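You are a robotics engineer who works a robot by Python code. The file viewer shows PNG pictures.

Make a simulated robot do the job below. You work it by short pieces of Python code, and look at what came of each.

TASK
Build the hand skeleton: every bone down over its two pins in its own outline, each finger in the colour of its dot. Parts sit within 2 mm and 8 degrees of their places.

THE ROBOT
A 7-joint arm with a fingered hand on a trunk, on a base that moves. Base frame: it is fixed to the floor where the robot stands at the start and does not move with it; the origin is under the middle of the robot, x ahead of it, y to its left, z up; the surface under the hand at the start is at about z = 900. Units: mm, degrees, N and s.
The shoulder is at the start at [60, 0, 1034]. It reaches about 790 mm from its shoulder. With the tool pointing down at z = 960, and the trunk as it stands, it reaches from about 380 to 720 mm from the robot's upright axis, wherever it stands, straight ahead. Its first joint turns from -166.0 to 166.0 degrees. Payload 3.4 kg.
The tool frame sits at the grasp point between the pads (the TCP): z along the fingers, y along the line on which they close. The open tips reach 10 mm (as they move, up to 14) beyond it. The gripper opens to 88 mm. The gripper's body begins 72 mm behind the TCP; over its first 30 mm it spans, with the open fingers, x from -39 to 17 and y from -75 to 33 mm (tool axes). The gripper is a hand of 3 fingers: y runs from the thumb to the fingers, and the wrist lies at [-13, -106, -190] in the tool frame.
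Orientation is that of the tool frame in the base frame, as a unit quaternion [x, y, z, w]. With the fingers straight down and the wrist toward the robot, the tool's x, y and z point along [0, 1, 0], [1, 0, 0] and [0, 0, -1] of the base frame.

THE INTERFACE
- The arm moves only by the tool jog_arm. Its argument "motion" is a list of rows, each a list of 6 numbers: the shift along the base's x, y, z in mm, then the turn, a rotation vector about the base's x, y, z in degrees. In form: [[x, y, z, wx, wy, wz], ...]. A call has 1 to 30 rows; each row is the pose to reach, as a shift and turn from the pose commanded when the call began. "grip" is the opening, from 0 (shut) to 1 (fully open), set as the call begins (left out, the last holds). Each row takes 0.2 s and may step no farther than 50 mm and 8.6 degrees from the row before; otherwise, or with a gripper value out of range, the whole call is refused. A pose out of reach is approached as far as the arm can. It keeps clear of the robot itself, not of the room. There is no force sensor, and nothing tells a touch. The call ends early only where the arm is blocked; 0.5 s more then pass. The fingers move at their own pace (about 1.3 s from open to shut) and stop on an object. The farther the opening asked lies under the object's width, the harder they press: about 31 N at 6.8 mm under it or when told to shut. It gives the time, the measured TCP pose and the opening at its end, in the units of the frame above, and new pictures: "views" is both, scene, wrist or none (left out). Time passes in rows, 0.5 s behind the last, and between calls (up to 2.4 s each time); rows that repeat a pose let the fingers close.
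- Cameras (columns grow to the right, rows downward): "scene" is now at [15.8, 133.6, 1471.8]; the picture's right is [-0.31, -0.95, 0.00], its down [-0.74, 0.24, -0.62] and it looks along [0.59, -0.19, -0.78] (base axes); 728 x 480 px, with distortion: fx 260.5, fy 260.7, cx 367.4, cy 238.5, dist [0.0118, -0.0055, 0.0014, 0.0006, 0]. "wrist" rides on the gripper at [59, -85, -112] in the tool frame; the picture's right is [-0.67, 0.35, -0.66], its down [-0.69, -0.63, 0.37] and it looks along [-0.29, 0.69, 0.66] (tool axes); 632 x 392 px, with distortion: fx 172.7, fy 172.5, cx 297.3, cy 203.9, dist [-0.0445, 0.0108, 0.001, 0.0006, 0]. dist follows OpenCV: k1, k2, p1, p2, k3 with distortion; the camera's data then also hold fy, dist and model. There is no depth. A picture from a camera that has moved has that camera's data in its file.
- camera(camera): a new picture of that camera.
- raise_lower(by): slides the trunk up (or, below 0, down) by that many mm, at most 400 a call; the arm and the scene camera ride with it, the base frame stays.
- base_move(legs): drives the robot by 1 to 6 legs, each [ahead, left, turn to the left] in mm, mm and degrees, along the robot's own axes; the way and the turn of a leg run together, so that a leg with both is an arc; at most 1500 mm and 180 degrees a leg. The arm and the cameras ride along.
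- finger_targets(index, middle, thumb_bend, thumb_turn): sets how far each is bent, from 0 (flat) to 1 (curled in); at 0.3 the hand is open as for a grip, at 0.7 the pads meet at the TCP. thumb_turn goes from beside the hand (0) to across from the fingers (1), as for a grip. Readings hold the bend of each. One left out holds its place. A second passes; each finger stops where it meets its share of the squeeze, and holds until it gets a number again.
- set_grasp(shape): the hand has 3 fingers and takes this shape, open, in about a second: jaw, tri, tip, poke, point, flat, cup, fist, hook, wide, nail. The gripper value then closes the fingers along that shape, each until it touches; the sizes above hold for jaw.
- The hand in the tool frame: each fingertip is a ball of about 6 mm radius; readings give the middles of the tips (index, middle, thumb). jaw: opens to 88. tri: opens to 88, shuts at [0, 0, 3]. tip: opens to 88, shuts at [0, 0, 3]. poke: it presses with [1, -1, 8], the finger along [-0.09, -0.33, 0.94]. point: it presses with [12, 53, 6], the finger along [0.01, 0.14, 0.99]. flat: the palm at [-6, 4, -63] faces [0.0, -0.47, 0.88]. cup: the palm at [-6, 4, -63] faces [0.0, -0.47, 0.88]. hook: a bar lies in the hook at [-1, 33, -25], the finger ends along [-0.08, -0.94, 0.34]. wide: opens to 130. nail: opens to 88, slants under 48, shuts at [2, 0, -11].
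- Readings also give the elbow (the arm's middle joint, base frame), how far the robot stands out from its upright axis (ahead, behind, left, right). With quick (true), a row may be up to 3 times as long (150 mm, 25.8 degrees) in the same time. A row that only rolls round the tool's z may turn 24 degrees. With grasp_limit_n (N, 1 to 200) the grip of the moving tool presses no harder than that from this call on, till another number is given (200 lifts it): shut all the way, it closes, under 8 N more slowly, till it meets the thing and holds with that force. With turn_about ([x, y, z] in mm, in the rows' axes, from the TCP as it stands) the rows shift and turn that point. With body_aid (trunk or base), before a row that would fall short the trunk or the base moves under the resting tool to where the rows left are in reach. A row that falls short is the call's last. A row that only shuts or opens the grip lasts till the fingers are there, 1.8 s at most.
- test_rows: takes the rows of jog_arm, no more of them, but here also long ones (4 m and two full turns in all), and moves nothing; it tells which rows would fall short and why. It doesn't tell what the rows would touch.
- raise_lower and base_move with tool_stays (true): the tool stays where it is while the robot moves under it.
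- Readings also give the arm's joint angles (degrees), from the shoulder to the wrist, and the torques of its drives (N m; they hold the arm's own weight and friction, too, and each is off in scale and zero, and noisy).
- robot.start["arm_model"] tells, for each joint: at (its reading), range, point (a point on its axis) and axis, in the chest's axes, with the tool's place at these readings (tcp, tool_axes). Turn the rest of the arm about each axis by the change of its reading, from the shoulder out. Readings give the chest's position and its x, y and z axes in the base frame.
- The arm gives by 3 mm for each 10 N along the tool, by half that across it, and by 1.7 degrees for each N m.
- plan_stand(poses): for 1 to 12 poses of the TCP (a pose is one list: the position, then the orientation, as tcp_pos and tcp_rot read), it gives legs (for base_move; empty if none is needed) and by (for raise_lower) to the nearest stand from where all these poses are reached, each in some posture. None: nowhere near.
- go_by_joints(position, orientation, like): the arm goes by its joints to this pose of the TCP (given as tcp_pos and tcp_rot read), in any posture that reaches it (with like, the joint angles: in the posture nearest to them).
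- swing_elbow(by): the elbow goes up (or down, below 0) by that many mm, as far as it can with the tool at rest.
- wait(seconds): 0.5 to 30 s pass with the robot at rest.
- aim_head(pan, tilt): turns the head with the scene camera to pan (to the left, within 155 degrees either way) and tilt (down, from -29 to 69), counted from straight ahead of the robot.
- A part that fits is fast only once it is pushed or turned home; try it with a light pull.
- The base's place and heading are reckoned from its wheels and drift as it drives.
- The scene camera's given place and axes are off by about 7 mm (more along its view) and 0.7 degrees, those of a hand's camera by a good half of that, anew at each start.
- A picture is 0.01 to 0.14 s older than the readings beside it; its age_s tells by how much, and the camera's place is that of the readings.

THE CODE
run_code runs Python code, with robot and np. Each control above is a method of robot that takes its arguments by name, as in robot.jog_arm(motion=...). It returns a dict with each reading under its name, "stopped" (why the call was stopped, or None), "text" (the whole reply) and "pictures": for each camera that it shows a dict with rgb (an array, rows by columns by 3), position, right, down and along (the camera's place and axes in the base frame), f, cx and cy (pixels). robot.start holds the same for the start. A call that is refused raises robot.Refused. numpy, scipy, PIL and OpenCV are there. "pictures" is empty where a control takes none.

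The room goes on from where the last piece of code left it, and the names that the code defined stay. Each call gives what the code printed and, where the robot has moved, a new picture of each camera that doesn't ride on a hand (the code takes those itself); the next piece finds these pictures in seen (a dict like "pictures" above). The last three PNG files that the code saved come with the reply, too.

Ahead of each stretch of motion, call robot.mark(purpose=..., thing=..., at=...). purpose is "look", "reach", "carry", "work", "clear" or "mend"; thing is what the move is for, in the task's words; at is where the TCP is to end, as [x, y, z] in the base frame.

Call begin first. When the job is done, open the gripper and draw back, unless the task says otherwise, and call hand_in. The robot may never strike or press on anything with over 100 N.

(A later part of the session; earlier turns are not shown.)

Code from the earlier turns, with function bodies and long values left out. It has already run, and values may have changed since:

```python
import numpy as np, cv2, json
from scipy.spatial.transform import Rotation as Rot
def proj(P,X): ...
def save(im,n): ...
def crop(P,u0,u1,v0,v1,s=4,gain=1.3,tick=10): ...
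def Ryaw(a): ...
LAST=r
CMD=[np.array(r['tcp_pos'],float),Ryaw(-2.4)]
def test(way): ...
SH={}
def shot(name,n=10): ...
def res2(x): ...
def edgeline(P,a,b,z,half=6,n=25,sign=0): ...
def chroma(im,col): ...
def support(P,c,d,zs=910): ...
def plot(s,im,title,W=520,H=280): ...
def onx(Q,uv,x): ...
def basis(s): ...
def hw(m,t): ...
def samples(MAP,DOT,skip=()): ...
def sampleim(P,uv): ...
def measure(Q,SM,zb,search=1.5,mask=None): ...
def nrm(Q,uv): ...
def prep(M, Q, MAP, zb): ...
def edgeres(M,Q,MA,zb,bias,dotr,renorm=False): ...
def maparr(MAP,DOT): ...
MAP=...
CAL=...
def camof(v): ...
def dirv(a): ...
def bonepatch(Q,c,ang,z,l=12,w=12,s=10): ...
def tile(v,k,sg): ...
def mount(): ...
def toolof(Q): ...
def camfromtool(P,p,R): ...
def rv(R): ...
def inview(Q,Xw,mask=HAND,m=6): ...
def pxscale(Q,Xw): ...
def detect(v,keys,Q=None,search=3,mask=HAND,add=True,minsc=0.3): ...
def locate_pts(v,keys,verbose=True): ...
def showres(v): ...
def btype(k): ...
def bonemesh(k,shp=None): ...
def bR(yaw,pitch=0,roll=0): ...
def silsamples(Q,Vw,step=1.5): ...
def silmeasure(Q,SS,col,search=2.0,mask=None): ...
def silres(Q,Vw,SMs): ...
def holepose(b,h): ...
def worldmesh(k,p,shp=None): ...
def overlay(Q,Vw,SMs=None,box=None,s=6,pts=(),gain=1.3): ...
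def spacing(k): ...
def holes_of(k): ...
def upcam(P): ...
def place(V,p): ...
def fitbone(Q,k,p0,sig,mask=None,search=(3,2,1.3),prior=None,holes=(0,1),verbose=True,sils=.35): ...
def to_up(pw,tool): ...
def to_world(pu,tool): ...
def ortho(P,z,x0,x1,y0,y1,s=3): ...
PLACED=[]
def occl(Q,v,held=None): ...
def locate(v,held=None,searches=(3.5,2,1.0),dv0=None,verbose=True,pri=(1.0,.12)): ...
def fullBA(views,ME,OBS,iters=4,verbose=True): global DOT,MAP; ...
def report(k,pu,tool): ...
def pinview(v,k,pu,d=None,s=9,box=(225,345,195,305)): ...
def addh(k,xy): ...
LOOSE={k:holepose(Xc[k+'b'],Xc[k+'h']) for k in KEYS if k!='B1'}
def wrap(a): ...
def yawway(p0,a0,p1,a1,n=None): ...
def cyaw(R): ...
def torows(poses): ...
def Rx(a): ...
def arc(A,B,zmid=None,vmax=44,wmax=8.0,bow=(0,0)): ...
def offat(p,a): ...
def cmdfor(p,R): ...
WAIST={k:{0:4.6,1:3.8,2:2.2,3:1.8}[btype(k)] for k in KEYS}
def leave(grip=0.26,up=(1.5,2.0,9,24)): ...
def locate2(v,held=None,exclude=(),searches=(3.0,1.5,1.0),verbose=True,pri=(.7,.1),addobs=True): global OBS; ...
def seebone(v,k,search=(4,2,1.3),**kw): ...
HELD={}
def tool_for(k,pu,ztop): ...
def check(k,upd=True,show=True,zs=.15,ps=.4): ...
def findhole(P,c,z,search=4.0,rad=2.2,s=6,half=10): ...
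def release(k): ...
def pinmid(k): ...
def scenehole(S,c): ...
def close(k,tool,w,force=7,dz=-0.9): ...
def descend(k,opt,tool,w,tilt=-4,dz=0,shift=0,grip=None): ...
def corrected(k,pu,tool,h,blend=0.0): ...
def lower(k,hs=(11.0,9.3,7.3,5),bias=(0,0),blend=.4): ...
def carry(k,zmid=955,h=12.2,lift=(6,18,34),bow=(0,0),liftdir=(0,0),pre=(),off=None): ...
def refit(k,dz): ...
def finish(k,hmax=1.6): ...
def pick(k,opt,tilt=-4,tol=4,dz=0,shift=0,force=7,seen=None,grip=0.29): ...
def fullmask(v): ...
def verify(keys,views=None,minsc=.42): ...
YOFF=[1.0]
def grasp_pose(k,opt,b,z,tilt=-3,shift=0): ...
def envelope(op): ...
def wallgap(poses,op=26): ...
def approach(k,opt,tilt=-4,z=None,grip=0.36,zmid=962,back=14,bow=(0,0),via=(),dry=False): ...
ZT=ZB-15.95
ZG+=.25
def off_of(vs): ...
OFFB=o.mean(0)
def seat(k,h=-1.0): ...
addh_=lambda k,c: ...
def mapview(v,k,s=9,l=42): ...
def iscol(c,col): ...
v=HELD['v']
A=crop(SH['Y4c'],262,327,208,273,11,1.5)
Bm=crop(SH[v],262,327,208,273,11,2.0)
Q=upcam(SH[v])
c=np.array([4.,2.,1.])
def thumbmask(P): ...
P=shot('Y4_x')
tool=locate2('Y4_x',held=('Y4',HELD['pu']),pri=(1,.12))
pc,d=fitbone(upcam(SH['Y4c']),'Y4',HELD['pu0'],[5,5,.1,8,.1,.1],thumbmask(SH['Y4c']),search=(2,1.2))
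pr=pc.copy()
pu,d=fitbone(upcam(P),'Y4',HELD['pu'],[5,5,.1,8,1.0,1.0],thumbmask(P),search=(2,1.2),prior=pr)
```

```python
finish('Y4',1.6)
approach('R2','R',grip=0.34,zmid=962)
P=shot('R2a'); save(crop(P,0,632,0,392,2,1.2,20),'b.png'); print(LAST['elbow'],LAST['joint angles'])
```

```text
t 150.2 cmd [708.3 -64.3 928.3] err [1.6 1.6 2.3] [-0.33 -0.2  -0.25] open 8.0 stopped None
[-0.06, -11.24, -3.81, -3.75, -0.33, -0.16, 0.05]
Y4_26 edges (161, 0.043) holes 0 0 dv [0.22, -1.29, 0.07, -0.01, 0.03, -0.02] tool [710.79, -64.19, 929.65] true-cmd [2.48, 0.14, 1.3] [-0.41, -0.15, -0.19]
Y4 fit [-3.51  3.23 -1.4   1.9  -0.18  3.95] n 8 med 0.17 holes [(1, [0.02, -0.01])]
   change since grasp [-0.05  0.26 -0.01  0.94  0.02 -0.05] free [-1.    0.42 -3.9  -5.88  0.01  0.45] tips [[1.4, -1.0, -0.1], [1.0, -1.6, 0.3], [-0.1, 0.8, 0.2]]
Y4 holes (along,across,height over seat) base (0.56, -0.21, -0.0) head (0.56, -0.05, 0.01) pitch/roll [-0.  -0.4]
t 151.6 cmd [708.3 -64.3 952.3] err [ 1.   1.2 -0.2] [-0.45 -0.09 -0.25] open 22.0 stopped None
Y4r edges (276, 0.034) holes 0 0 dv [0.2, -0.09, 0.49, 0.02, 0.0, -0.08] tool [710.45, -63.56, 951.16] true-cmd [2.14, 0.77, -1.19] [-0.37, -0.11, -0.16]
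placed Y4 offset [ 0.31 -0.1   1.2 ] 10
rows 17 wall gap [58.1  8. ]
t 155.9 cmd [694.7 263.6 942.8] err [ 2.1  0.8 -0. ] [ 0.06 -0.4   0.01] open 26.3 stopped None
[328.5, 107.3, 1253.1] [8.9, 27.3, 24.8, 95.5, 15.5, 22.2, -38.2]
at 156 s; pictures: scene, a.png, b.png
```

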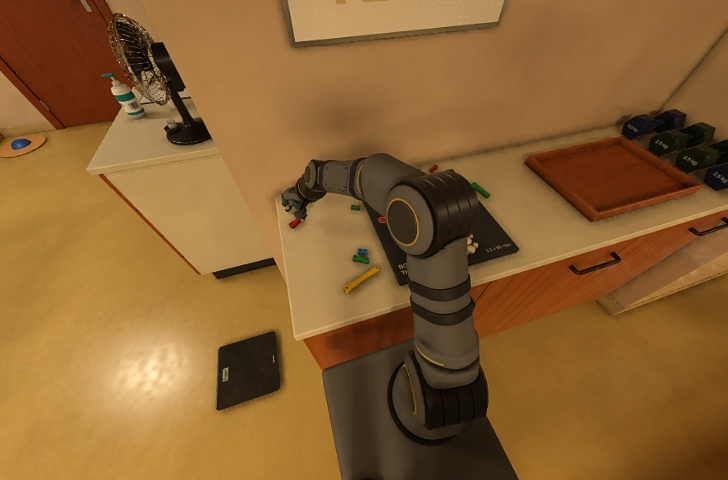

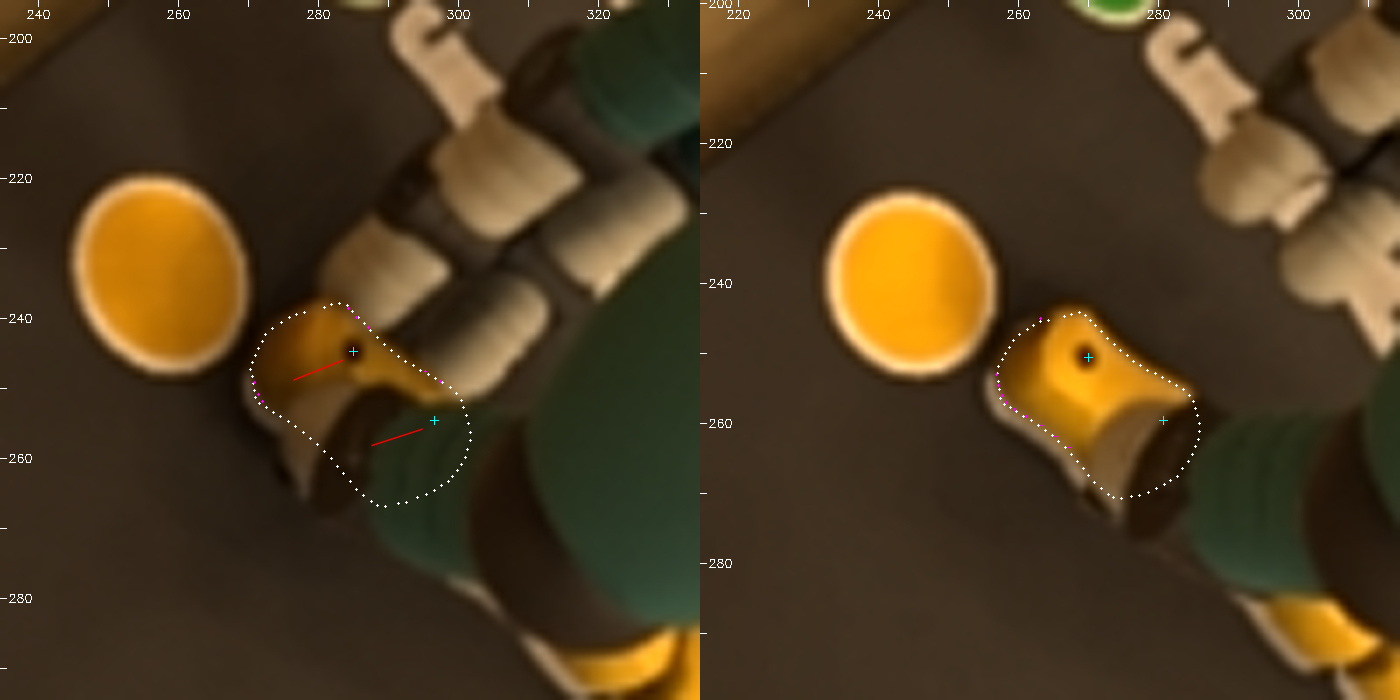

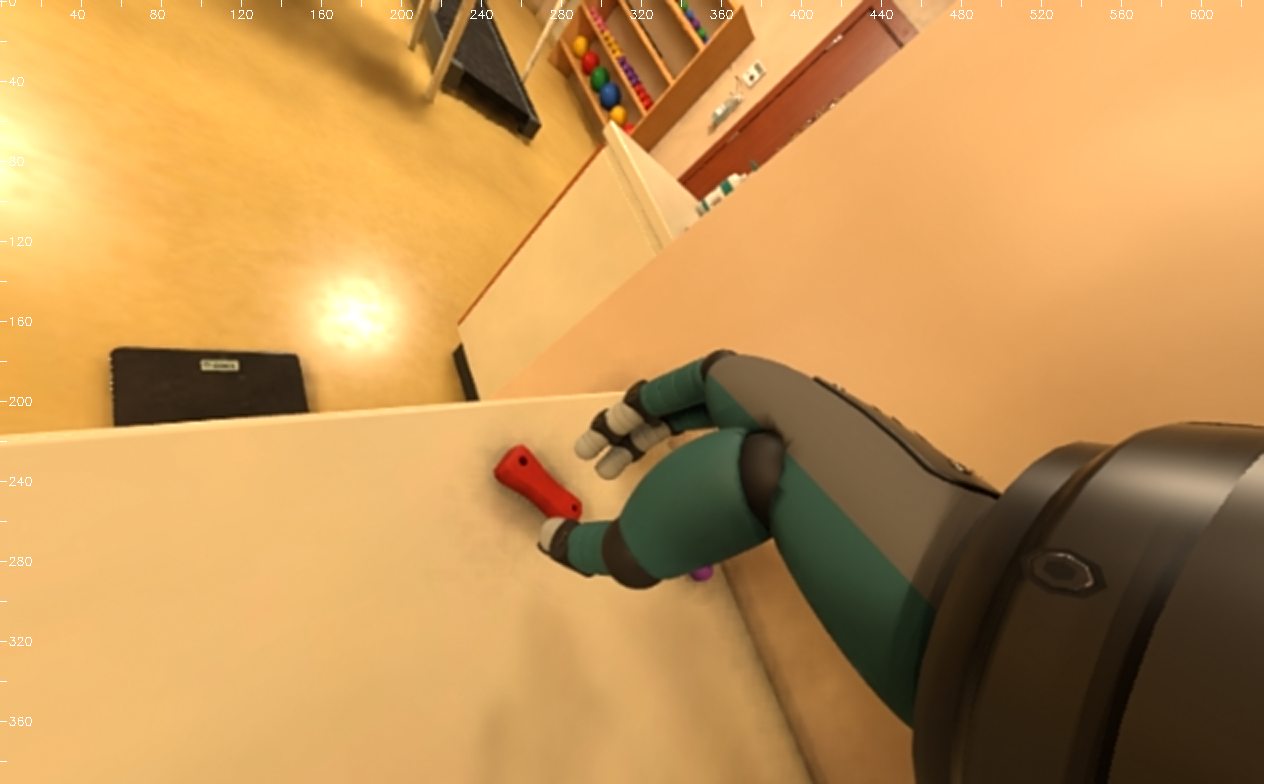

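```python
pick('R2','R',dz=-0.4); assert HELD['tiph'].max()<9.7
carry('R2',off=np.array([1.2,-.8,-.2])); save(check('R2'),'b.png'); print(LAST['elbow'],LAST['joint angles'])
```

```text
R2a edges 0 holes 0 0 dv [0.0, 0.0, 0.0, 0.0, 0.0, 0.0] tool [696.86, 264.22, 942.64] true-cmd [2.15, 0.61, -0.16] [0.11, -0.28, -0.12]
R2 fit [706.63 270.72 912.94 -57.79   0.    -0.  ] n 58 med 0.09 holes [(0, [-0.03, 0.01])]
   moved [-0.59 -0.47 -0.96]
t 157.3 cmd [705.8 270.4 911. ] err [ 4.2 -1.   1.5] [-0.02 -0.37  0.13] open 23.7 stopped None
[[5.4, 19.7, 4.4], [-8.9, 18.9, 3.4], [0.7, -19.2, 3.1]] [0.33, -10.33, 1.4, -4.98, 0.25, -0.41, -0.02]
R2b edges 0 holes 0 0 dv [0.0, 0.0, 0.0, 0.0, 0.0, 0.0] tool [709.65, 270.5, 912.33] true-cmd [3.81, 0.06, 1.36] [-0.09, -0.28, 0.33]
R2 fit [708.39 271.48 912.95 -57.36   0.    -0.  ] n 59 med 0.11 holes [(0, [-0.01, 0.01])]
   moved [1.76 0.77 0.44]
   in hand before closing [  1.51   0.48   0.66 179.98   0.16  -3.89]
t 158.4 cmd [705.8 270.4 909.5] err [ 2.7 -0.7  0.6] [-0.02 -0.37  0.13] open 7.4 stopped None
[[4.2, 9.8, 4.4], [-9.4, 12.2, 2.8], [-0.1, -11.1, 3.5]] [0.03, -9.52, 1.13, -4.52, 0.16, -0.34, -0.03]
R2c edges 0 holes 0 0 dv [0.0, 0.0, 0.0, 0.0, 0.0, 0.0] tool [708.3, 269.33, 910.81] true-cmd [2.46, -1.11, 1.31] [0.0, -0.37, 0.22]
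R2 fit [   1.59    1.35    2.06 -177.8     0.14   -4.01] n 54 med 0.11 holes [(0, [-0.02, 0.01])]
R2 fit [   1.87    1.92    2.88 -177.9     0.14   -3.87] n 55 med 0.08 holes [(0, [0.01, 0.01])]
   tip heights over the counter [7.  8.8 6.4]
t 163.3 cmd [550.2  -2.8 939.3] err [ 1.2  1.5 -0. ] [-0.12 -0.1  -0.2 ] open 7.1 stopped None
[[4.2, 9.8, 4.4], [-9.4, 12.2, 2.8], [-0.1, -11.1, 3.5]] [-0.25, -11.54, 2.59, -4.12, 0.37, 0.31, 0.04]
R2_27 edges (281, 0.124) holes 0 0 dv [0.16, -0.23, 0.18, 0.0, 0.05, 0.06] tool [550.94, -2.62, 939.36] true-cmd [0.69, 0.16, 0.02] [-0.12, 0.13, 0.0]
R2 fit [   1.79    1.01    2.08 -177.38    0.19   -3.83] n 49 med 0.12 holes [(0, [0.04, -0.04])]
   change since grasp [ 0.19 -0.34  0.02  0.43  0.05  0.18] free [ 0.26 -0.    0.27 -0.07 -0.18  1.57] tips [[0.0, 0.0, 0.0], [0.0, 0.0, 0.0], [0.0, 0.0, 0.0]]
R2 holes (along,across,height over seat) base (-0.08, 1.33, 12.47) head (-0.08, 1.54, 12.46) pitch/roll [0. 0.]
[324.8, -29.9, 1195.0] [50.3, 47.1, 42.4, 72.8, -1.1, 99.4, -133.0]
at 163 s; pictures: scene, a.png, b.png
```

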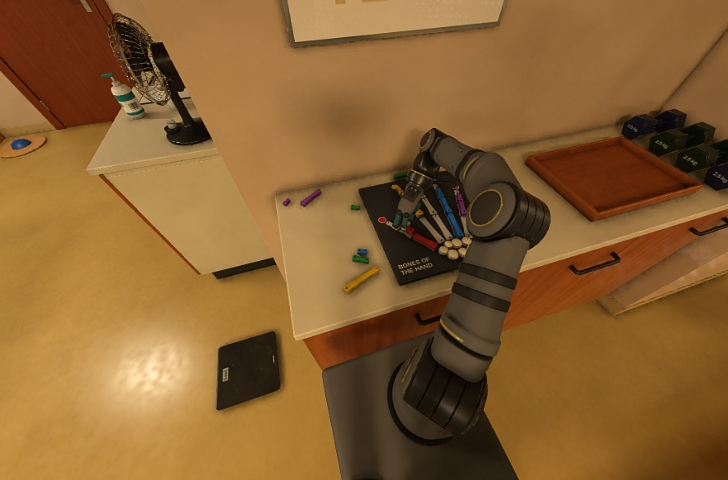

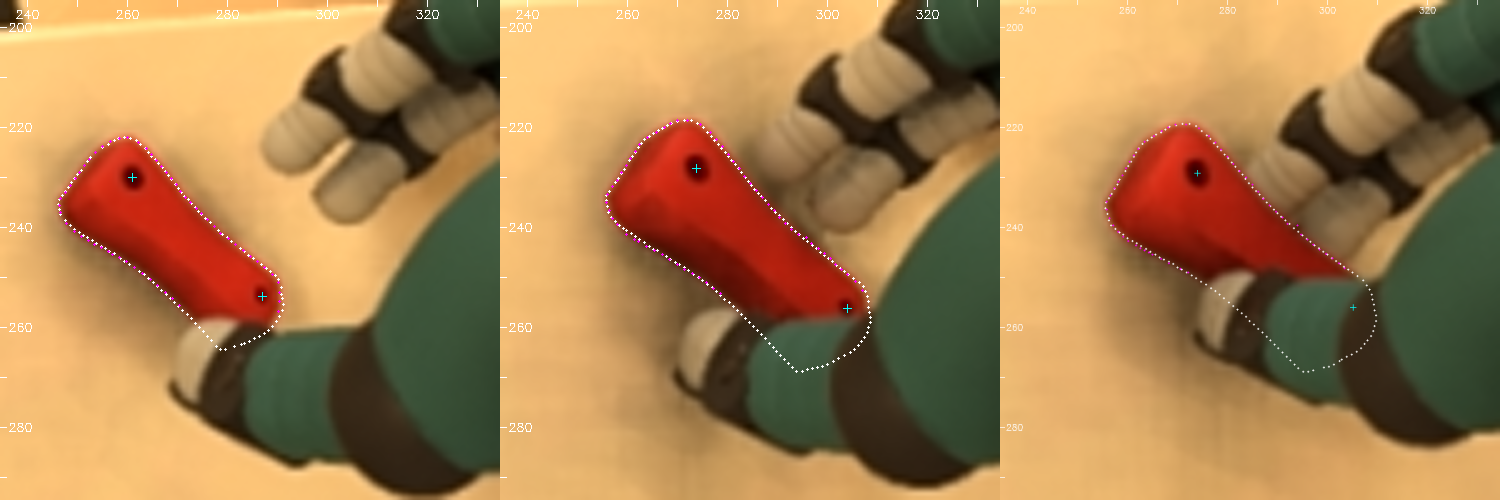

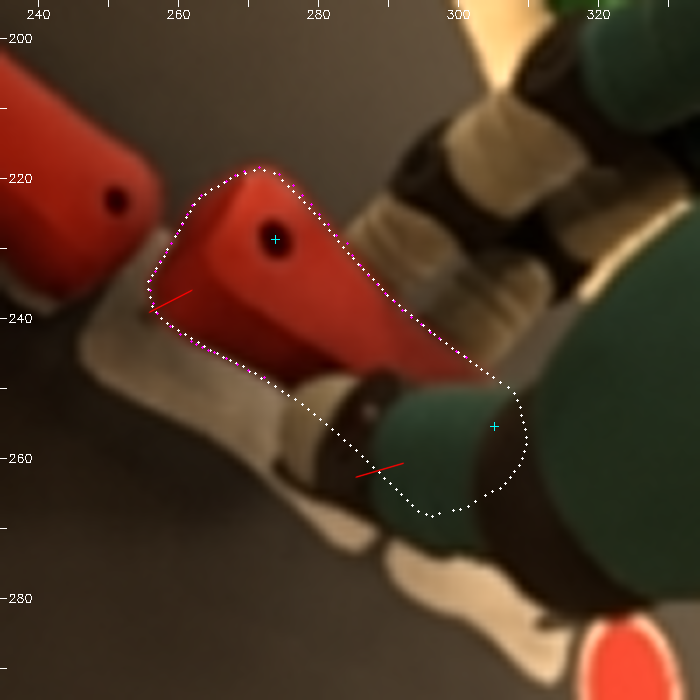

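```python
lower('R2',hs=(11.2,10.4,9.0,7.0,4.5),blend=.15); save(check('R2'),'a.png')
```

```text
t 164.9 cmd [550.9  -3.9 931.4] err [ 2.5 -0.   0.4] [-0.11 -0.06  0.14] open 8.6 stopped None
[-0.13, -11.22, 2.65, -4.32, 0.38, 0.33, 0.03]
R2_28 edges (261, 0.128) holes 0 0 dv [-0.39, -0.64, 0.87, -0.04, 0.01, 0.08] tool [552.01, -3.83, 931.95] true-cmd [1.14, 0.02, 0.58] [-0.08, 0.24, 0.33]
R2 fit [   1.34    1.06    2.08 -176.21    0.15   -3.95] n 40 med 0.13 holes [(0, [0.02, -0.01])]
   change since grasp [-0.25 -0.29  0.02  1.59  0.01  0.07] free [-0.12  0.12  0.54  1.1  -0.57  0.47] tips [[0.0, 0.0, 0.0], [0.0, 0.0, 0.0], [-0.3, -0.3, -1.0]]
R2 holes (along,across,height over seat) base (0.61, -0.7, 5.04) head (0.6, 0.24, 5.07) pitch/roll [-0. -0.]
at 165 s; pictures: scene, a.png
```

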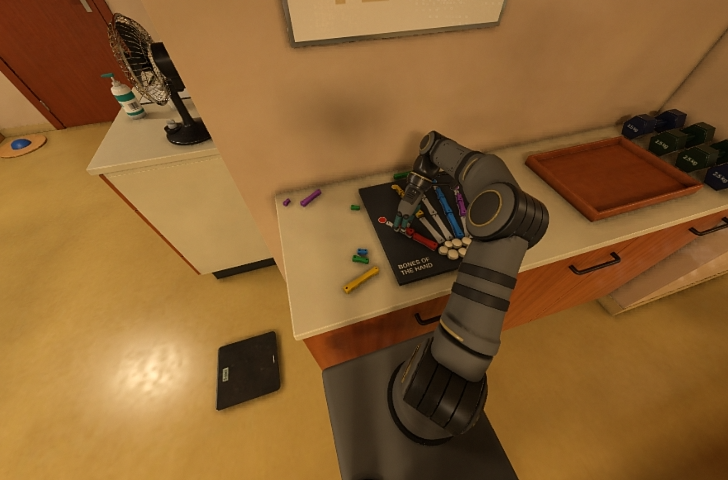

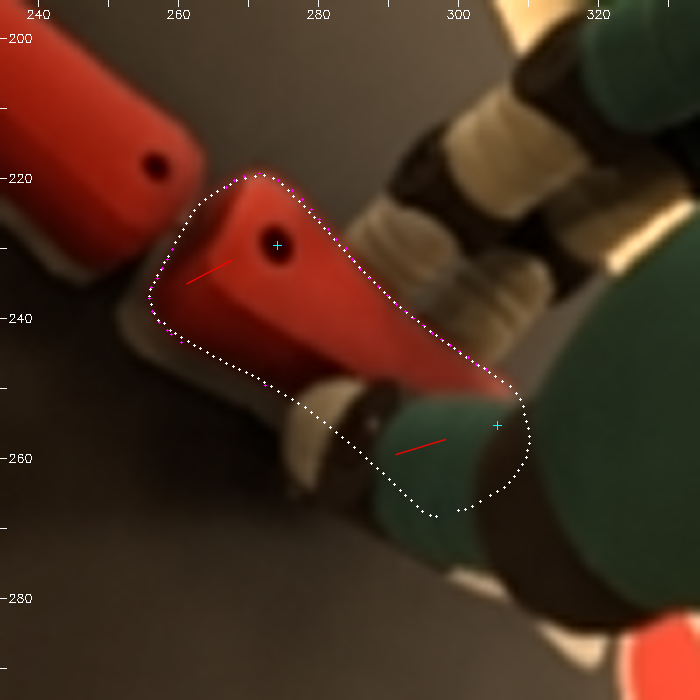

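```python
finish('R2',1.6)
YOFF[0]=-1.0; WAIST['P1']=9.0
approach('P1','R',grip=0.32,zmid=962)
P=shot('P1a'); save(crop(P,0,632,0,392,2,1.2,20),'b.png'); print(LAST['elbow'],LAST['joint angles'])
print(wallgap([grasp_pose('P1','R',LOOSE['P1'],911,-4)],27))
```

```text
t 165.7 cmd [550.9  -3.9 925.3] err [1.5 0.3 1.4] [-0.11 -0.06  0.14] open 8.8 stopped None
[-0.27, -9.46, 1.6, -2.6, 0.01, 0.04, -0.04]
R2_29 edges (259, 0.125) holes 0 0 dv [-0.7, -0.14, -0.24, 0.01, 0.12, 0.06] tool [551.61, -3.93, 927.17] true-cmd [0.74, -0.07, 1.85] [-0.1, 0.16, 0.34]
R2 fit [   1.02    0.91    2.08 -176.56    0.18   -3.84] n 30 med 0.11 holes [(0, [0.03, -0.04])]
   change since grasp [-0.57 -0.43  0.02  1.25  0.04  0.17] free [-0.36 -0.    0.4   1.14  0.38  1.56] tips [[0.0, 0.0, 0.0], [0.0, 0.0, 0.0], [-0.3, -0.3, -1.0]]
R2 holes (along,across,height over seat) base (0.55, -0.33, 0.26) head (0.54, 0.4, 0.29) pitch/roll [-0.1  0. ]
t 167.0 cmd [550.9  -3.9 949.3] err [ 1.2  0.4 -0.8] [-0.11 -0.06  0.14] open 25.7 stopped None
R2r edges (268, 0.112) holes 0 0 dv [0.26, 0.21, 0.21, 0.01, 0.03, -0.08] tool [553.06, -3.7, 948.68] true-cmd [2.19, 0.15, -0.63] [-0.08, 0.18, 0.34]
placed R2 offset [0.71 0.66 0.92] 48
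rows 13 wall gap [18.2 13. ]
t 170.1 cmd [781.4 194.5 942.8] err [ 3.   1.8 -1.1] [-0.11 -0.02 -0.01] open 28.7 stopped None
[387.6, 87.6, 1194.3] [10.8, 45.4, 21.8, 66.3, 11.2, 36.1, -41.5]
(np.float64(6.894714473766271), 13)
at 170 s; pictures: scene, a.png, b.png
```

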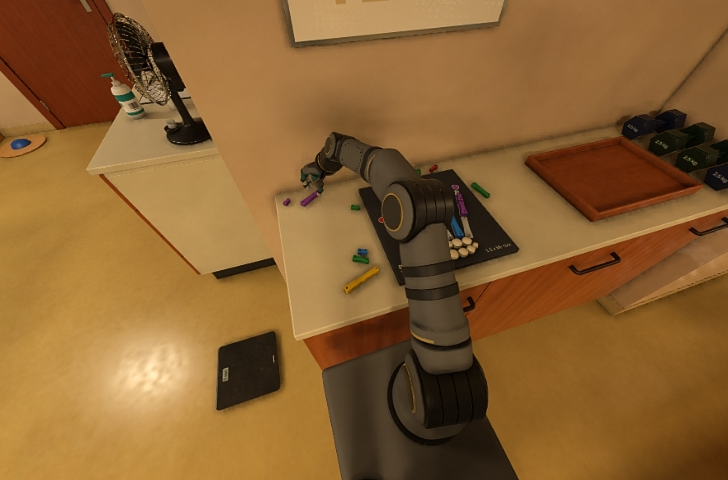

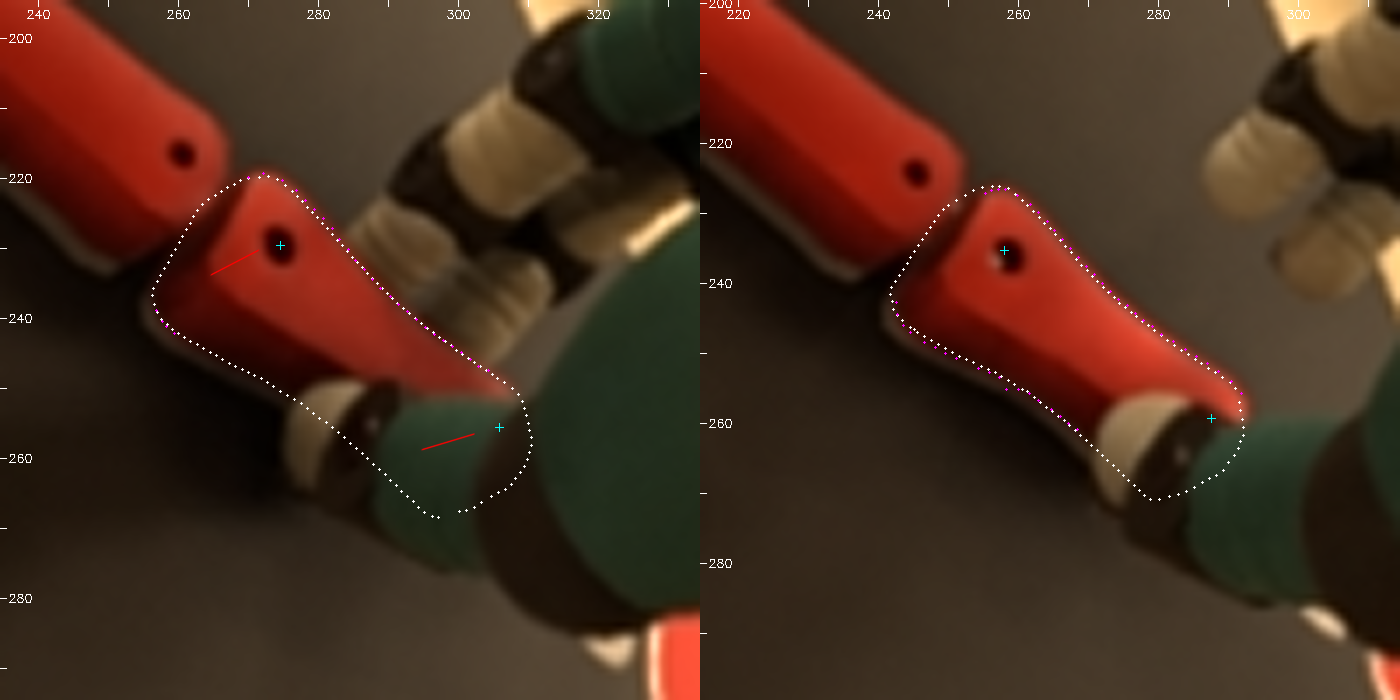

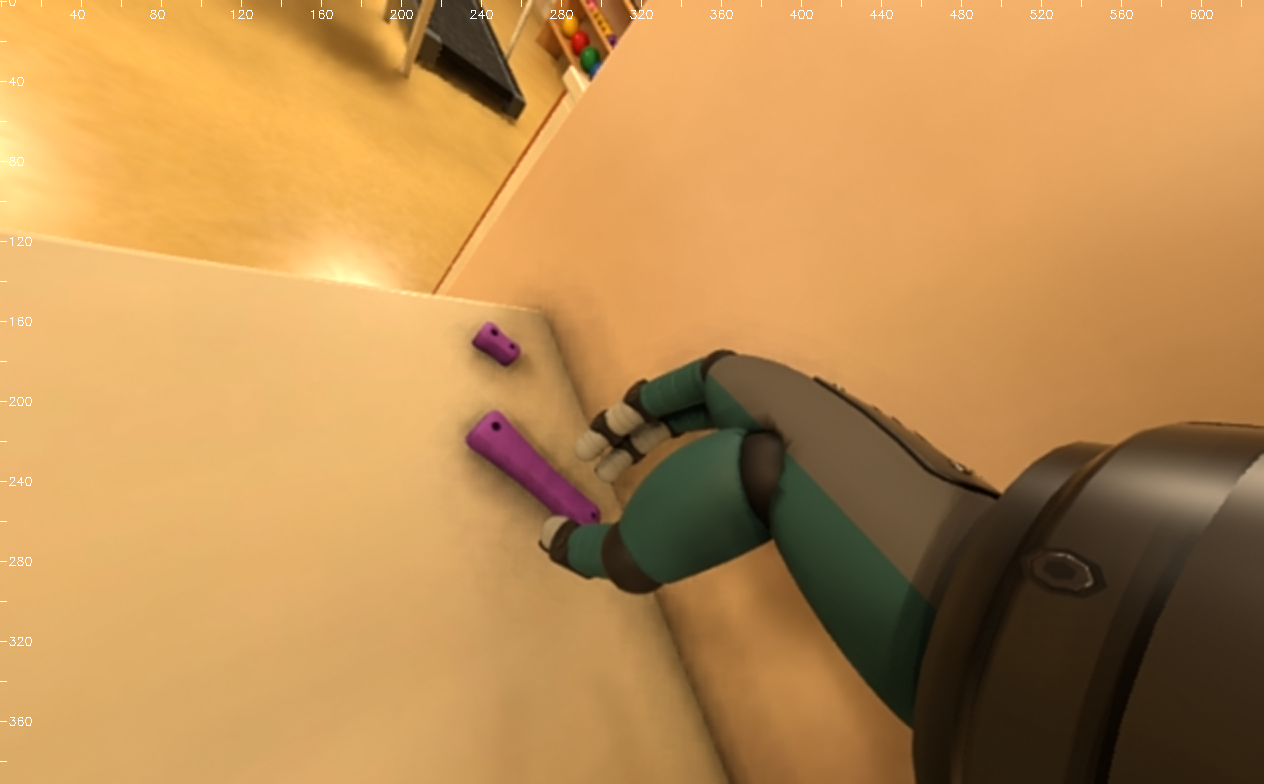

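```python
import inspect
pick('P1','R',dz=-0.4)
```

```text
P1a edges 0 holes 0 0 dv [0.0, 0.0, 0.0, 0.0, 0.0, 0.0] tool [783.94, 195.92, 942.08] true-cmd [2.53, 1.42, -0.73] [0.24, 0.02, 0.05]
P1 fit [794.16 208.15 913.35 -58.33   0.    -0.  ] n 93 med 0.14 holes [(0, [-0.09, 0.05])]
   moved [ 1.84 -0.24 -0.6 ]
t 171.5 cmd [794.9 201.1 911.1] err [1.4 0.  0.8] [ 0.12 -0.31  0.06] open 26.9 stopped None
[[5.1, 19.1, 2.1], [-9.5, 18.6, 2.8], [-0.4, -19.2, 2.0]] [0.22, -12.77, 1.37, -4.51, 0.2, -0.2, -0.01]
P1b edges 0 holes 0 0 dv [0.0, 0.0, 0.0, 0.0, 0.0, 0.0] tool [796.67, 202.04, 911.58] true-cmd [1.78, 0.96, 0.52] [0.18, -0.47, 0.19]
P1 fit [793.76 208.2  913.35 -58.2    0.01  -0.  ] n 100 med 0.17 holes [(0, [-0.09, 0.05])]
   moved [-0.4   0.05  0.12]
   in hand before closing [  6.76  -0.91   1.74 179.96   0.31  -4.39]
t 173.0 cmd [794.9 201.1 911.1] err [ 1.1 -0.1  0.9] [ 0.12 -0.31  0.06] open 9.5 stopped None
[[5.5, 10.0, 4.5], [-9.5, 10.4, 4.4], [0.0, -14.0, 3.2]] [-0.22, -11.97, 1.43, -4.8, 0.19, -0.25, -0.01]
P1c edges 0 holes 0 0 dv [0.0, 0.0, 0.0, 0.0, 0.0, 0.0] tool [796.39, 201.91, 911.63] true-cmd [1.5, 0.84, 0.58] [0.17, -0.43, 0.18]
P1 fit [  6.8    1.06   1.7  177.28   0.31  -4.35] n 92 med 0.2 holes [(0, [-0.01, 0.04])]
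P1 fit [  7.04   2.16   3.24 177.11   0.17  -4.02] n 92 med 0.1 holes [(0, [0.03, 0.03])]
   tip heights over the counter [7.8 8.  7.3]
at 173 s; pictures: scene, a.png
```

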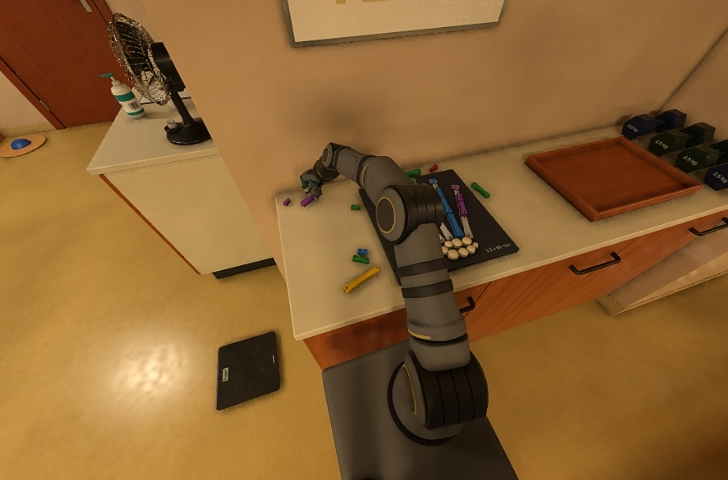

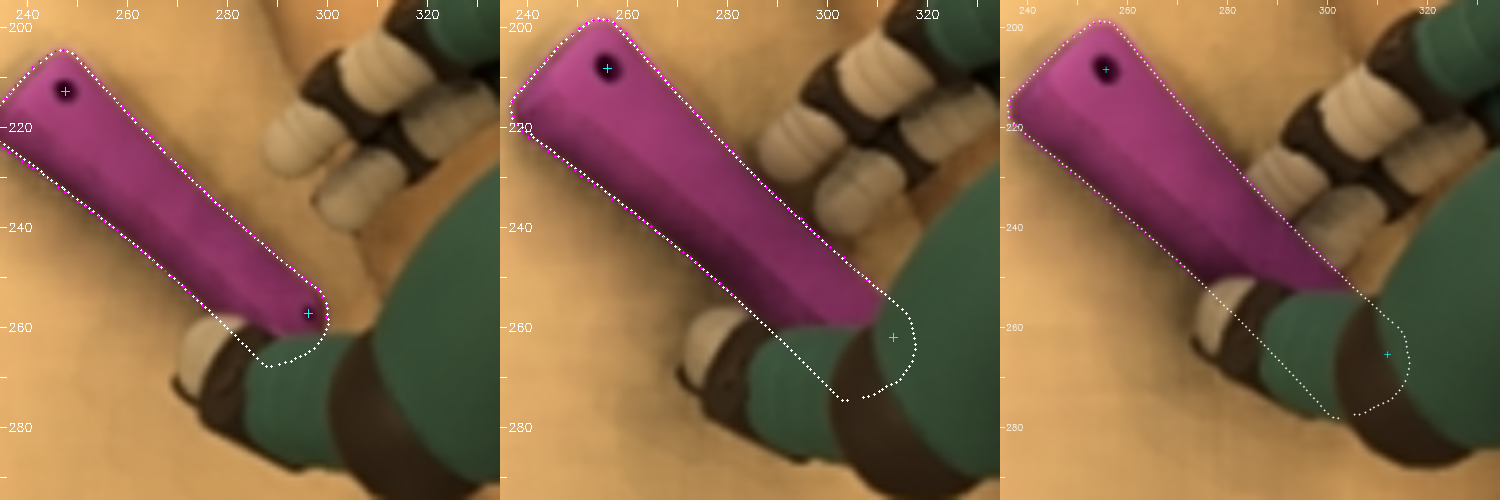

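```python
HELD['pu0'][2]+=0.5; HELD['pu0'][1]+=0.35; HELD['pu']=HELD['pu0'].copy()
carry('P1',liftdir=(-12,0)); save(check('P1'),'b.png')
```

```text
t 177.0 cmd [ 511.2 -176.3  939.4] err [ 2.5 -1.5 -1.1] [-0.02  0.1  -0.16] open 8.9 stopped None
[[4.8, 8.8, 3.8], [-9.5, 10.4, 4.4], [0.0, -14.0, 3.2]] [-0.2, -12.12, 2.14, -4.41, 0.45, 0.17, 0.02]
P1_30 edges (198, 0.056) holes 0 0 dv [-0.12, -0.02, 0.37, -0.01, 0.01, 0.02] tool [512.7, -177.88, 938.55] true-cmd [1.47, -1.56, -0.86] [0.1, 0.17, -0.14]
P1 fit [  6.77   1.84   2.25 177.96   0.59  -4.2 ] n 79 med 0.2 holes [(0, [0.01, -0.03])]
   change since grasp [-0.03  0.43  0.05  0.68  0.28  0.15] free [-0.04  0.74  0.34  0.81  0.62  1.24] tips [[-0.7, -1.2, -0.7], [0.0, 0.0, 0.0], [0.0, 0.0, 0.0]]
P1 holes (along,across,height over seat) base (-0.2, -2.1, 11.46) head (-0.21, -1.37, 11.13) pitch/roll [0.3 0.1]
at 177 s; pictures: scene, b.png
```

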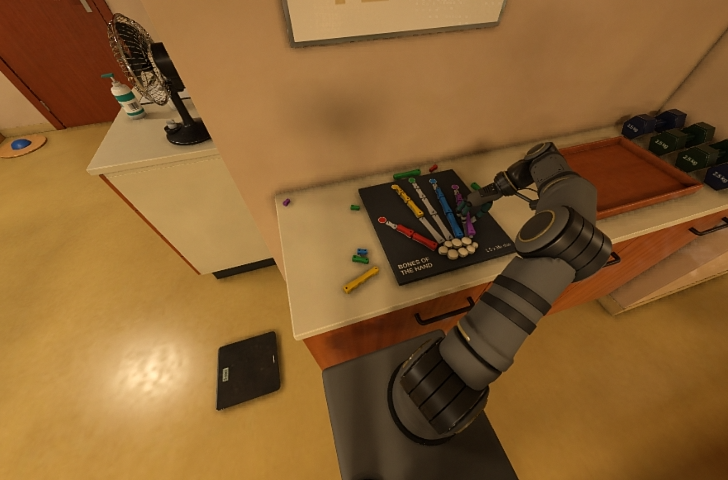

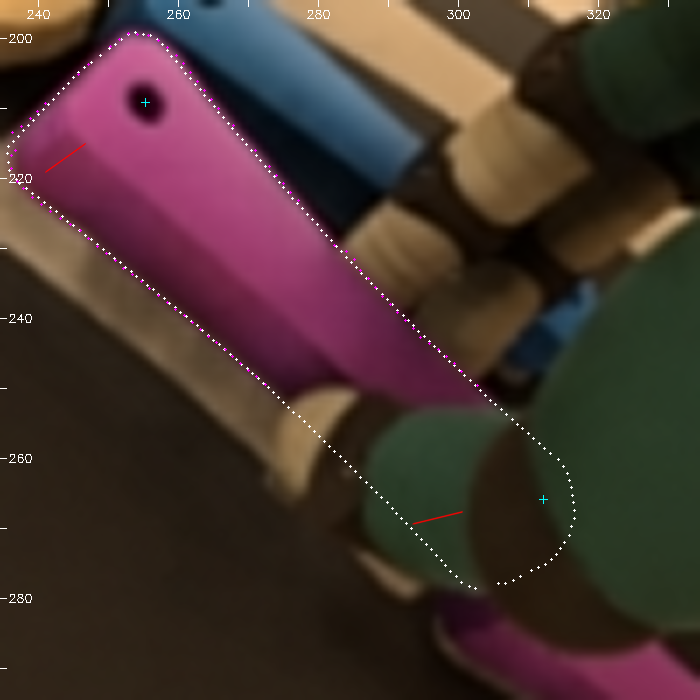

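```python
lower('P1',hs=(11.2,10.6),blend=.25); save(check('P1'),'a.png')
```

```text
t 177.6 cmd [ 511.9 -175.1  938.5] err [ 1.7 -0.6 -0.4] [ 0.08 -0.09 -0.14] open 8.9 stopped None
[0.24, -12.45, 2.47, -4.57, 0.52, 0.22, -0.03]
P1_31 edges (199, 0.051) holes 0 0 dv [-0.42, 0.19, -0.43, -0.03, 0.04, -0.05] tool [512.91, -176.37, 938.08] true-cmd [1.01, -1.22, -0.43] [0.09, -0.01, -0.0]
P1 fit [  6.79   1.79   2.24 178.09   0.6   -4.31] n 77 med 0.17 holes [(0, [-0.03, -0.02])]
   change since grasp [-0.01  0.39  0.05  0.81  0.29  0.04] free [-0.07  0.51  0.16  0.94  0.55  0.67] tips [[-0.7, -1.2, -0.7], [0.0, 0.0, 0.0], [0.0, 0.0, 0.0]]
P1 holes (along,across,height over seat) base (-0.63, -0.32, 10.68) head (-0.64, -0.0, 10.88) pitch/roll [-0.2 -0. ]
at 178 s; pictures: scene, a.png
```

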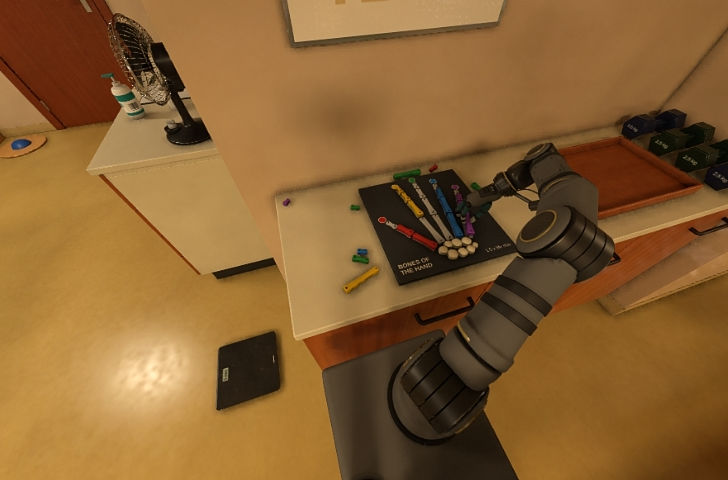

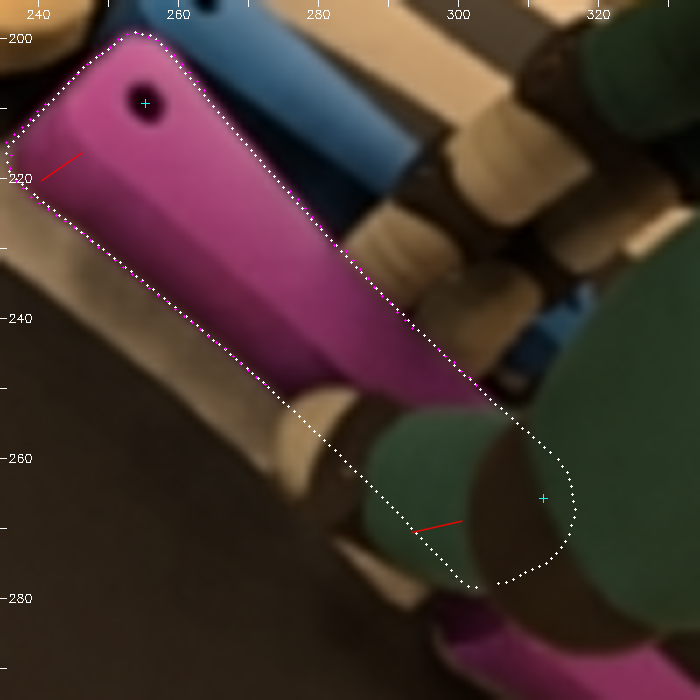

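```python
lower('P1',hs=(9.8,8.8,7.0,4.5),blend=.1); save(check('P1'),'a.png')
```

```text
t 178.8 cmd [ 512.4 -175.3  932.2] err [ 1.8  0.  -0.1] [-0.02 -0.23  0.12] open 8.8 stopped None
[-0.16, -12.34, 2.47, -4.18, 0.61, 0.27, -0.01]
P1_32 edges (174, 0.05) holes 0 0 dv [-0.87, -0.6, -0.12, 0.01, -0.03, 0.09] tool [513.21, -175.73, 932.18] true-cmd [0.79, -0.39, 0.02] [0.01, -0.24, 0.2]
P1 fit [  6.72   1.98   2.22 178.28   0.46  -4.25] n 42 med 0.23 holes [(0, [-0.01, -0.02])]
   change since grasp [-0.08  0.58  0.02  1.    0.14  0.1 ] free [-0.08  0.99  0.45  0.98  0.31  0.64] tips [[-0.7, -1.2, -0.7], [0.0, 0.0, 0.0], [0.0, 0.0, 0.0]]
P1 holes (along,across,height over seat) base (-0.52, 0.14, 4.59) head (-0.52, 0.59, 5.06) pitch/roll [-0.4  0.1]
at 179 s; pictures: scene, a.png
```

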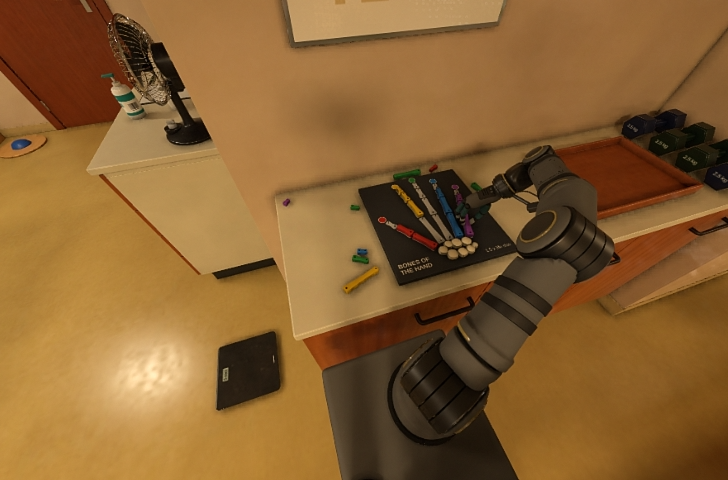

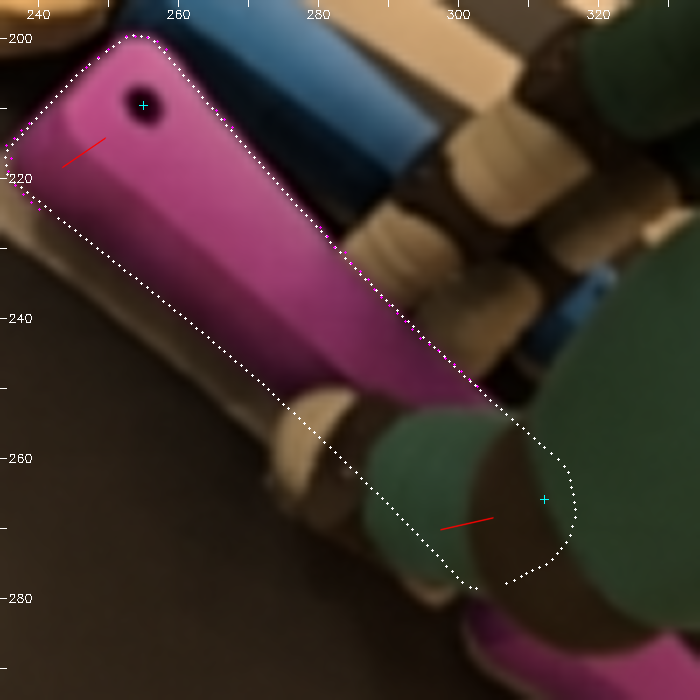

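```python
RELG=0.21; finish('P1'); RELG=0.28
```

```text
t 179.4 cmd [ 512.4 -175.3  926.3] err [ 1.7 -0.3  0.4] [-0.02 -0.23  0.12] open 9.0 stopped None
[-0.67, -11.23, 2.3, -3.22, 0.52, 0.39, 0.03]
P1_33 edges (158, 0.048) holes 0 0 dv [-0.63, -0.34, -0.13, -0.0, -0.04, 0.08] tool [513.06, -175.61, 927.47] true-cmd [0.65, -0.26, 1.13] [-0.07, -0.2, 0.23]
P1 fit [  6.37   2.03   2.26 177.99   0.79  -4.6 ] n 62 med 0.28 holes [(0, [-0.19, 0.04])]
   change since grasp [-0.43  0.62  0.06  0.71  0.48 -0.25] free [-0.47  0.59  0.2   1.37  1.4  -0.9 ] tips [[-1.8, 0.2, -0.6], [0.0, 0.0, 0.0], [0.0, 0.0, 0.0]]
P1 holes (along,across,height over seat) base (-0.36, 0.31, 0.14) head (-0.36, 0.47, 0.18) pitch/roll [-0.  -0.4]
t 180.8 cmd [ 512.4 -175.3  950.3] err [ 2.1 -0.3  1.4] [-0.02 -0.23  0.12] open 15.8 stopped None
P1r edges (186, 0.054) holes 0 0 dv [-0.26, -0.5, -0.13, -0.07, -0.01, 0.02] tool [514.7, -175.99, 951.38] true-cmd [2.29, -0.65, 1.05] [-0.03, -0.27, 0.2]
placed P1 offset [0.06 0.28 0.11] 61
at 181 s; pictures: scene, a.png
```

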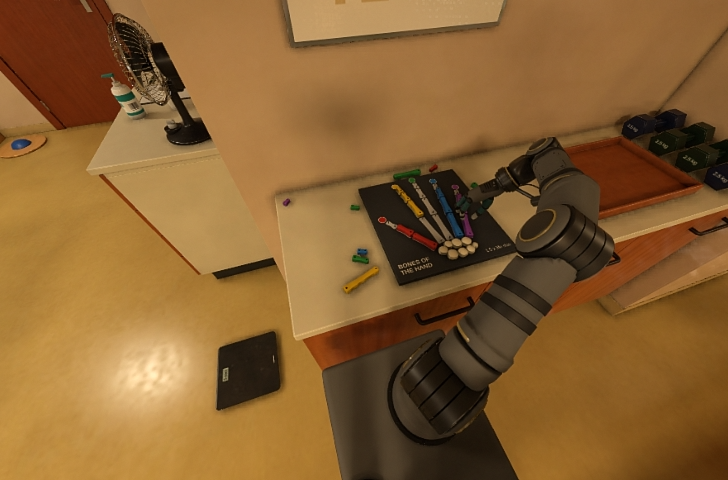

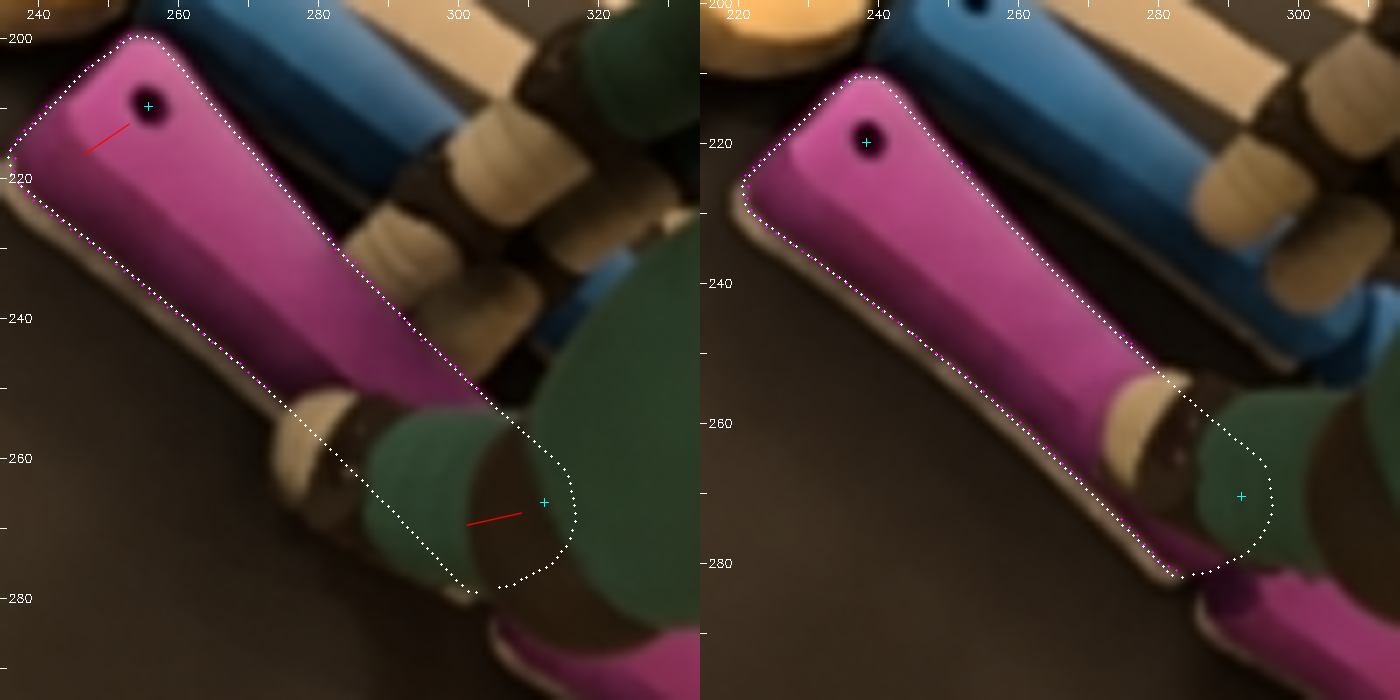

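```python
def pq(p,R): return list(np.round(p,1))+list(np.round(Rot.from_matrix(R).as_quat(),5))
def placepose(k,opt,tilt=-4,h=0):
    b=np.r_[pinmid(k),0,MAP[k][2]]; return grasp_pose(k,opt,b,CAL['zb']+ZG+h,tilt)
YOFF[0]=-3
pk=grasp_pose('P4','R',LOOSE['P4'],ZT+10.5,-5); pl=placepose('P4','R',-5); pl2=placepose('P4','R',-5,26)
print(pk[0],pl[0],LAST.get('text'))
print(robot.plan_stand(poses=[[float(x) for x in pq(*a)] for a in (pk,pl,pl2)])['text'])
print(robot.plan_stand(poses=[[float(x) for x in pq(*a)] for a in (pl,pl2)])['text'])
for k in LOOSE:
    if k not in PLACED: print(k,LOOSE[k].round(1),pinmid(k).round(1),round(MAP[k][2],1),WAIST[k])
```

```text
[797.56755188 281.85519634 910.59386021] [ 638.34578748 -232.72536301  927.55175134] clock: 180.8
tcp_pos: [514.5, -175.6, 951.7]
tcp_rot: [0.174, 0.984, 0.035, 0.015]
opening: 15.8
shape: jaw
bend: [0.61, 0.61, 0.63, 1.0]
fingertips: [[4.6, 15.0, 4.8], [-9.1, 14.6, 3.9], [0.6, -16.9, 2.8]]
joint angles: [70.0, 48.4, 33.3, 63.4, 12.8, 91.6, -116.9]
joint torques: [-0.15, -12.11, 2.14, -4.98, 0.48, 0.31, 0.03]
elbow: [261.6, -75.3, 1186.3]
joints allow a turn about the tool's z of: [100.0, -30.0]
trunk travel left (down, up): [-507.0, 83.0]
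robot x, y, heading: [126.4, 124.3, -2.2]
stands out: [444.0, 256.0, 254.0, 463.0]
chest position: [122.4, 125.7, 1032.2]
chest axes: [[0.9991, -0.042, 0.0003], [0.042, 0.9991, 0.0003], [-0.0004, -0.0002, 1.0]]
head pan, tilt: [-17.8, 51.4]
legs: None
by: None
legs: [[-75.0, -450.0, 0.0]]
by: 0.0
R3 [ 785.5 -229.1  911.7  113.4] [588.   18.4] 32.9 1.8
Y1 [455.8 156.7 913.  -72.5] [532.6 -79.2] 5.9 4.6
G1 [ 790.6 -128.8  913.    87.8] [ 531.1 -113.2] -3.1 6.0
G2 [ 631.  -314.9  912.6 -171.3] [ 618.  -117.9] -3.1 3.8
G3 [ 511.6  139.2  912.1 -122.9] [ 678.  -121.1] -3.1 2.2
G4 [ 700.9   90.5  911.7 -118.4] [ 716.2 -123.2] -3.1 1.8
B4 [ 534.4  126.8  911.7 -110. ] [ 687.8 -181.4] -12.1 1.8
P4 [799.7 284.  911.7 -49.6] [ 639.3 -229.9] -22.1 1.8
at 181 s; pictures: scene
```

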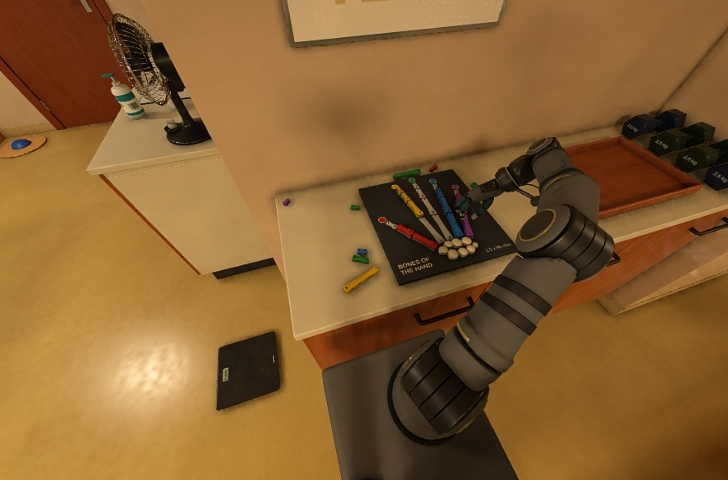

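```python
hd=np.radians(-2.4); left=np.array([-np.sin(hd),np.cos(hd),0])
REM={'P4':('R',-5,-3),'B4':('R',-4,1),'G3':('R',-4,1),'G4':('R',-4,1),'Y1':('R',-4,1),'G1':('L',-5.5,-3),'R3':('L',-6,-3.5),'G2':('R',-4,1)}
def reach_ok(p,R,sh):
    q=p-left*sh-OFFB; a=cyaw(R); a0=cyaw(CMD[1])
    mid=(np.array([620,60,970.]),Ryaw(20)@Rx(-4))
    way=[mid,((mid[0]+q)/2+[0,0,15],Ryaw((20+a)/2)@Rx(-4)),(q+[0,0,35],R),(q,R)]
    t=test(way); return 'every row is in reach' in t
for sh in (-180,-220,-260,-300,-340):
    out=[]
    for k,(o,tl,yo) in REM.items():
        YOFF[0]=yo
        a=reach_ok(*grasp_pose(k,o,LOOSE[k],ZT+10.5,tl),sh); b=reach_ok(*placepose(k,o,tl),sh)
        out.append(f"{k}:{'+' if a else '-'}{'+' if b else '-'}")
    print(sh,out)
```

```text
-180 ['P4:-+', 'B4:++', 'G3:++', 'G4:+-', 'Y1:++', 'G1:++', 'R3:++', 'G2:++']
-220 ['P4:-+', 'B4:++', 'G3:++', 'G4:++', 'Y1:++', 'G1:++', 'R3:++', 'G2:++']
-260 ['P4:-+', 'B4:++', 'G3:++', 'G4:++', 'Y1:++', 'G1:++', 'R3:++', 'G2:++']
-300 ['P4:-+', 'B4:++', 'G3:++', 'G4:++', 'Y1:++', 'G1:++', 'R3:++', 'G2:++']
-340 ['P4:-+', 'B4:++', 'G3:++', 'G4:++', 'Y1:++', 'G1:++', 'R3:++', 'G2:++']
at 181 s; pictures: scene
```

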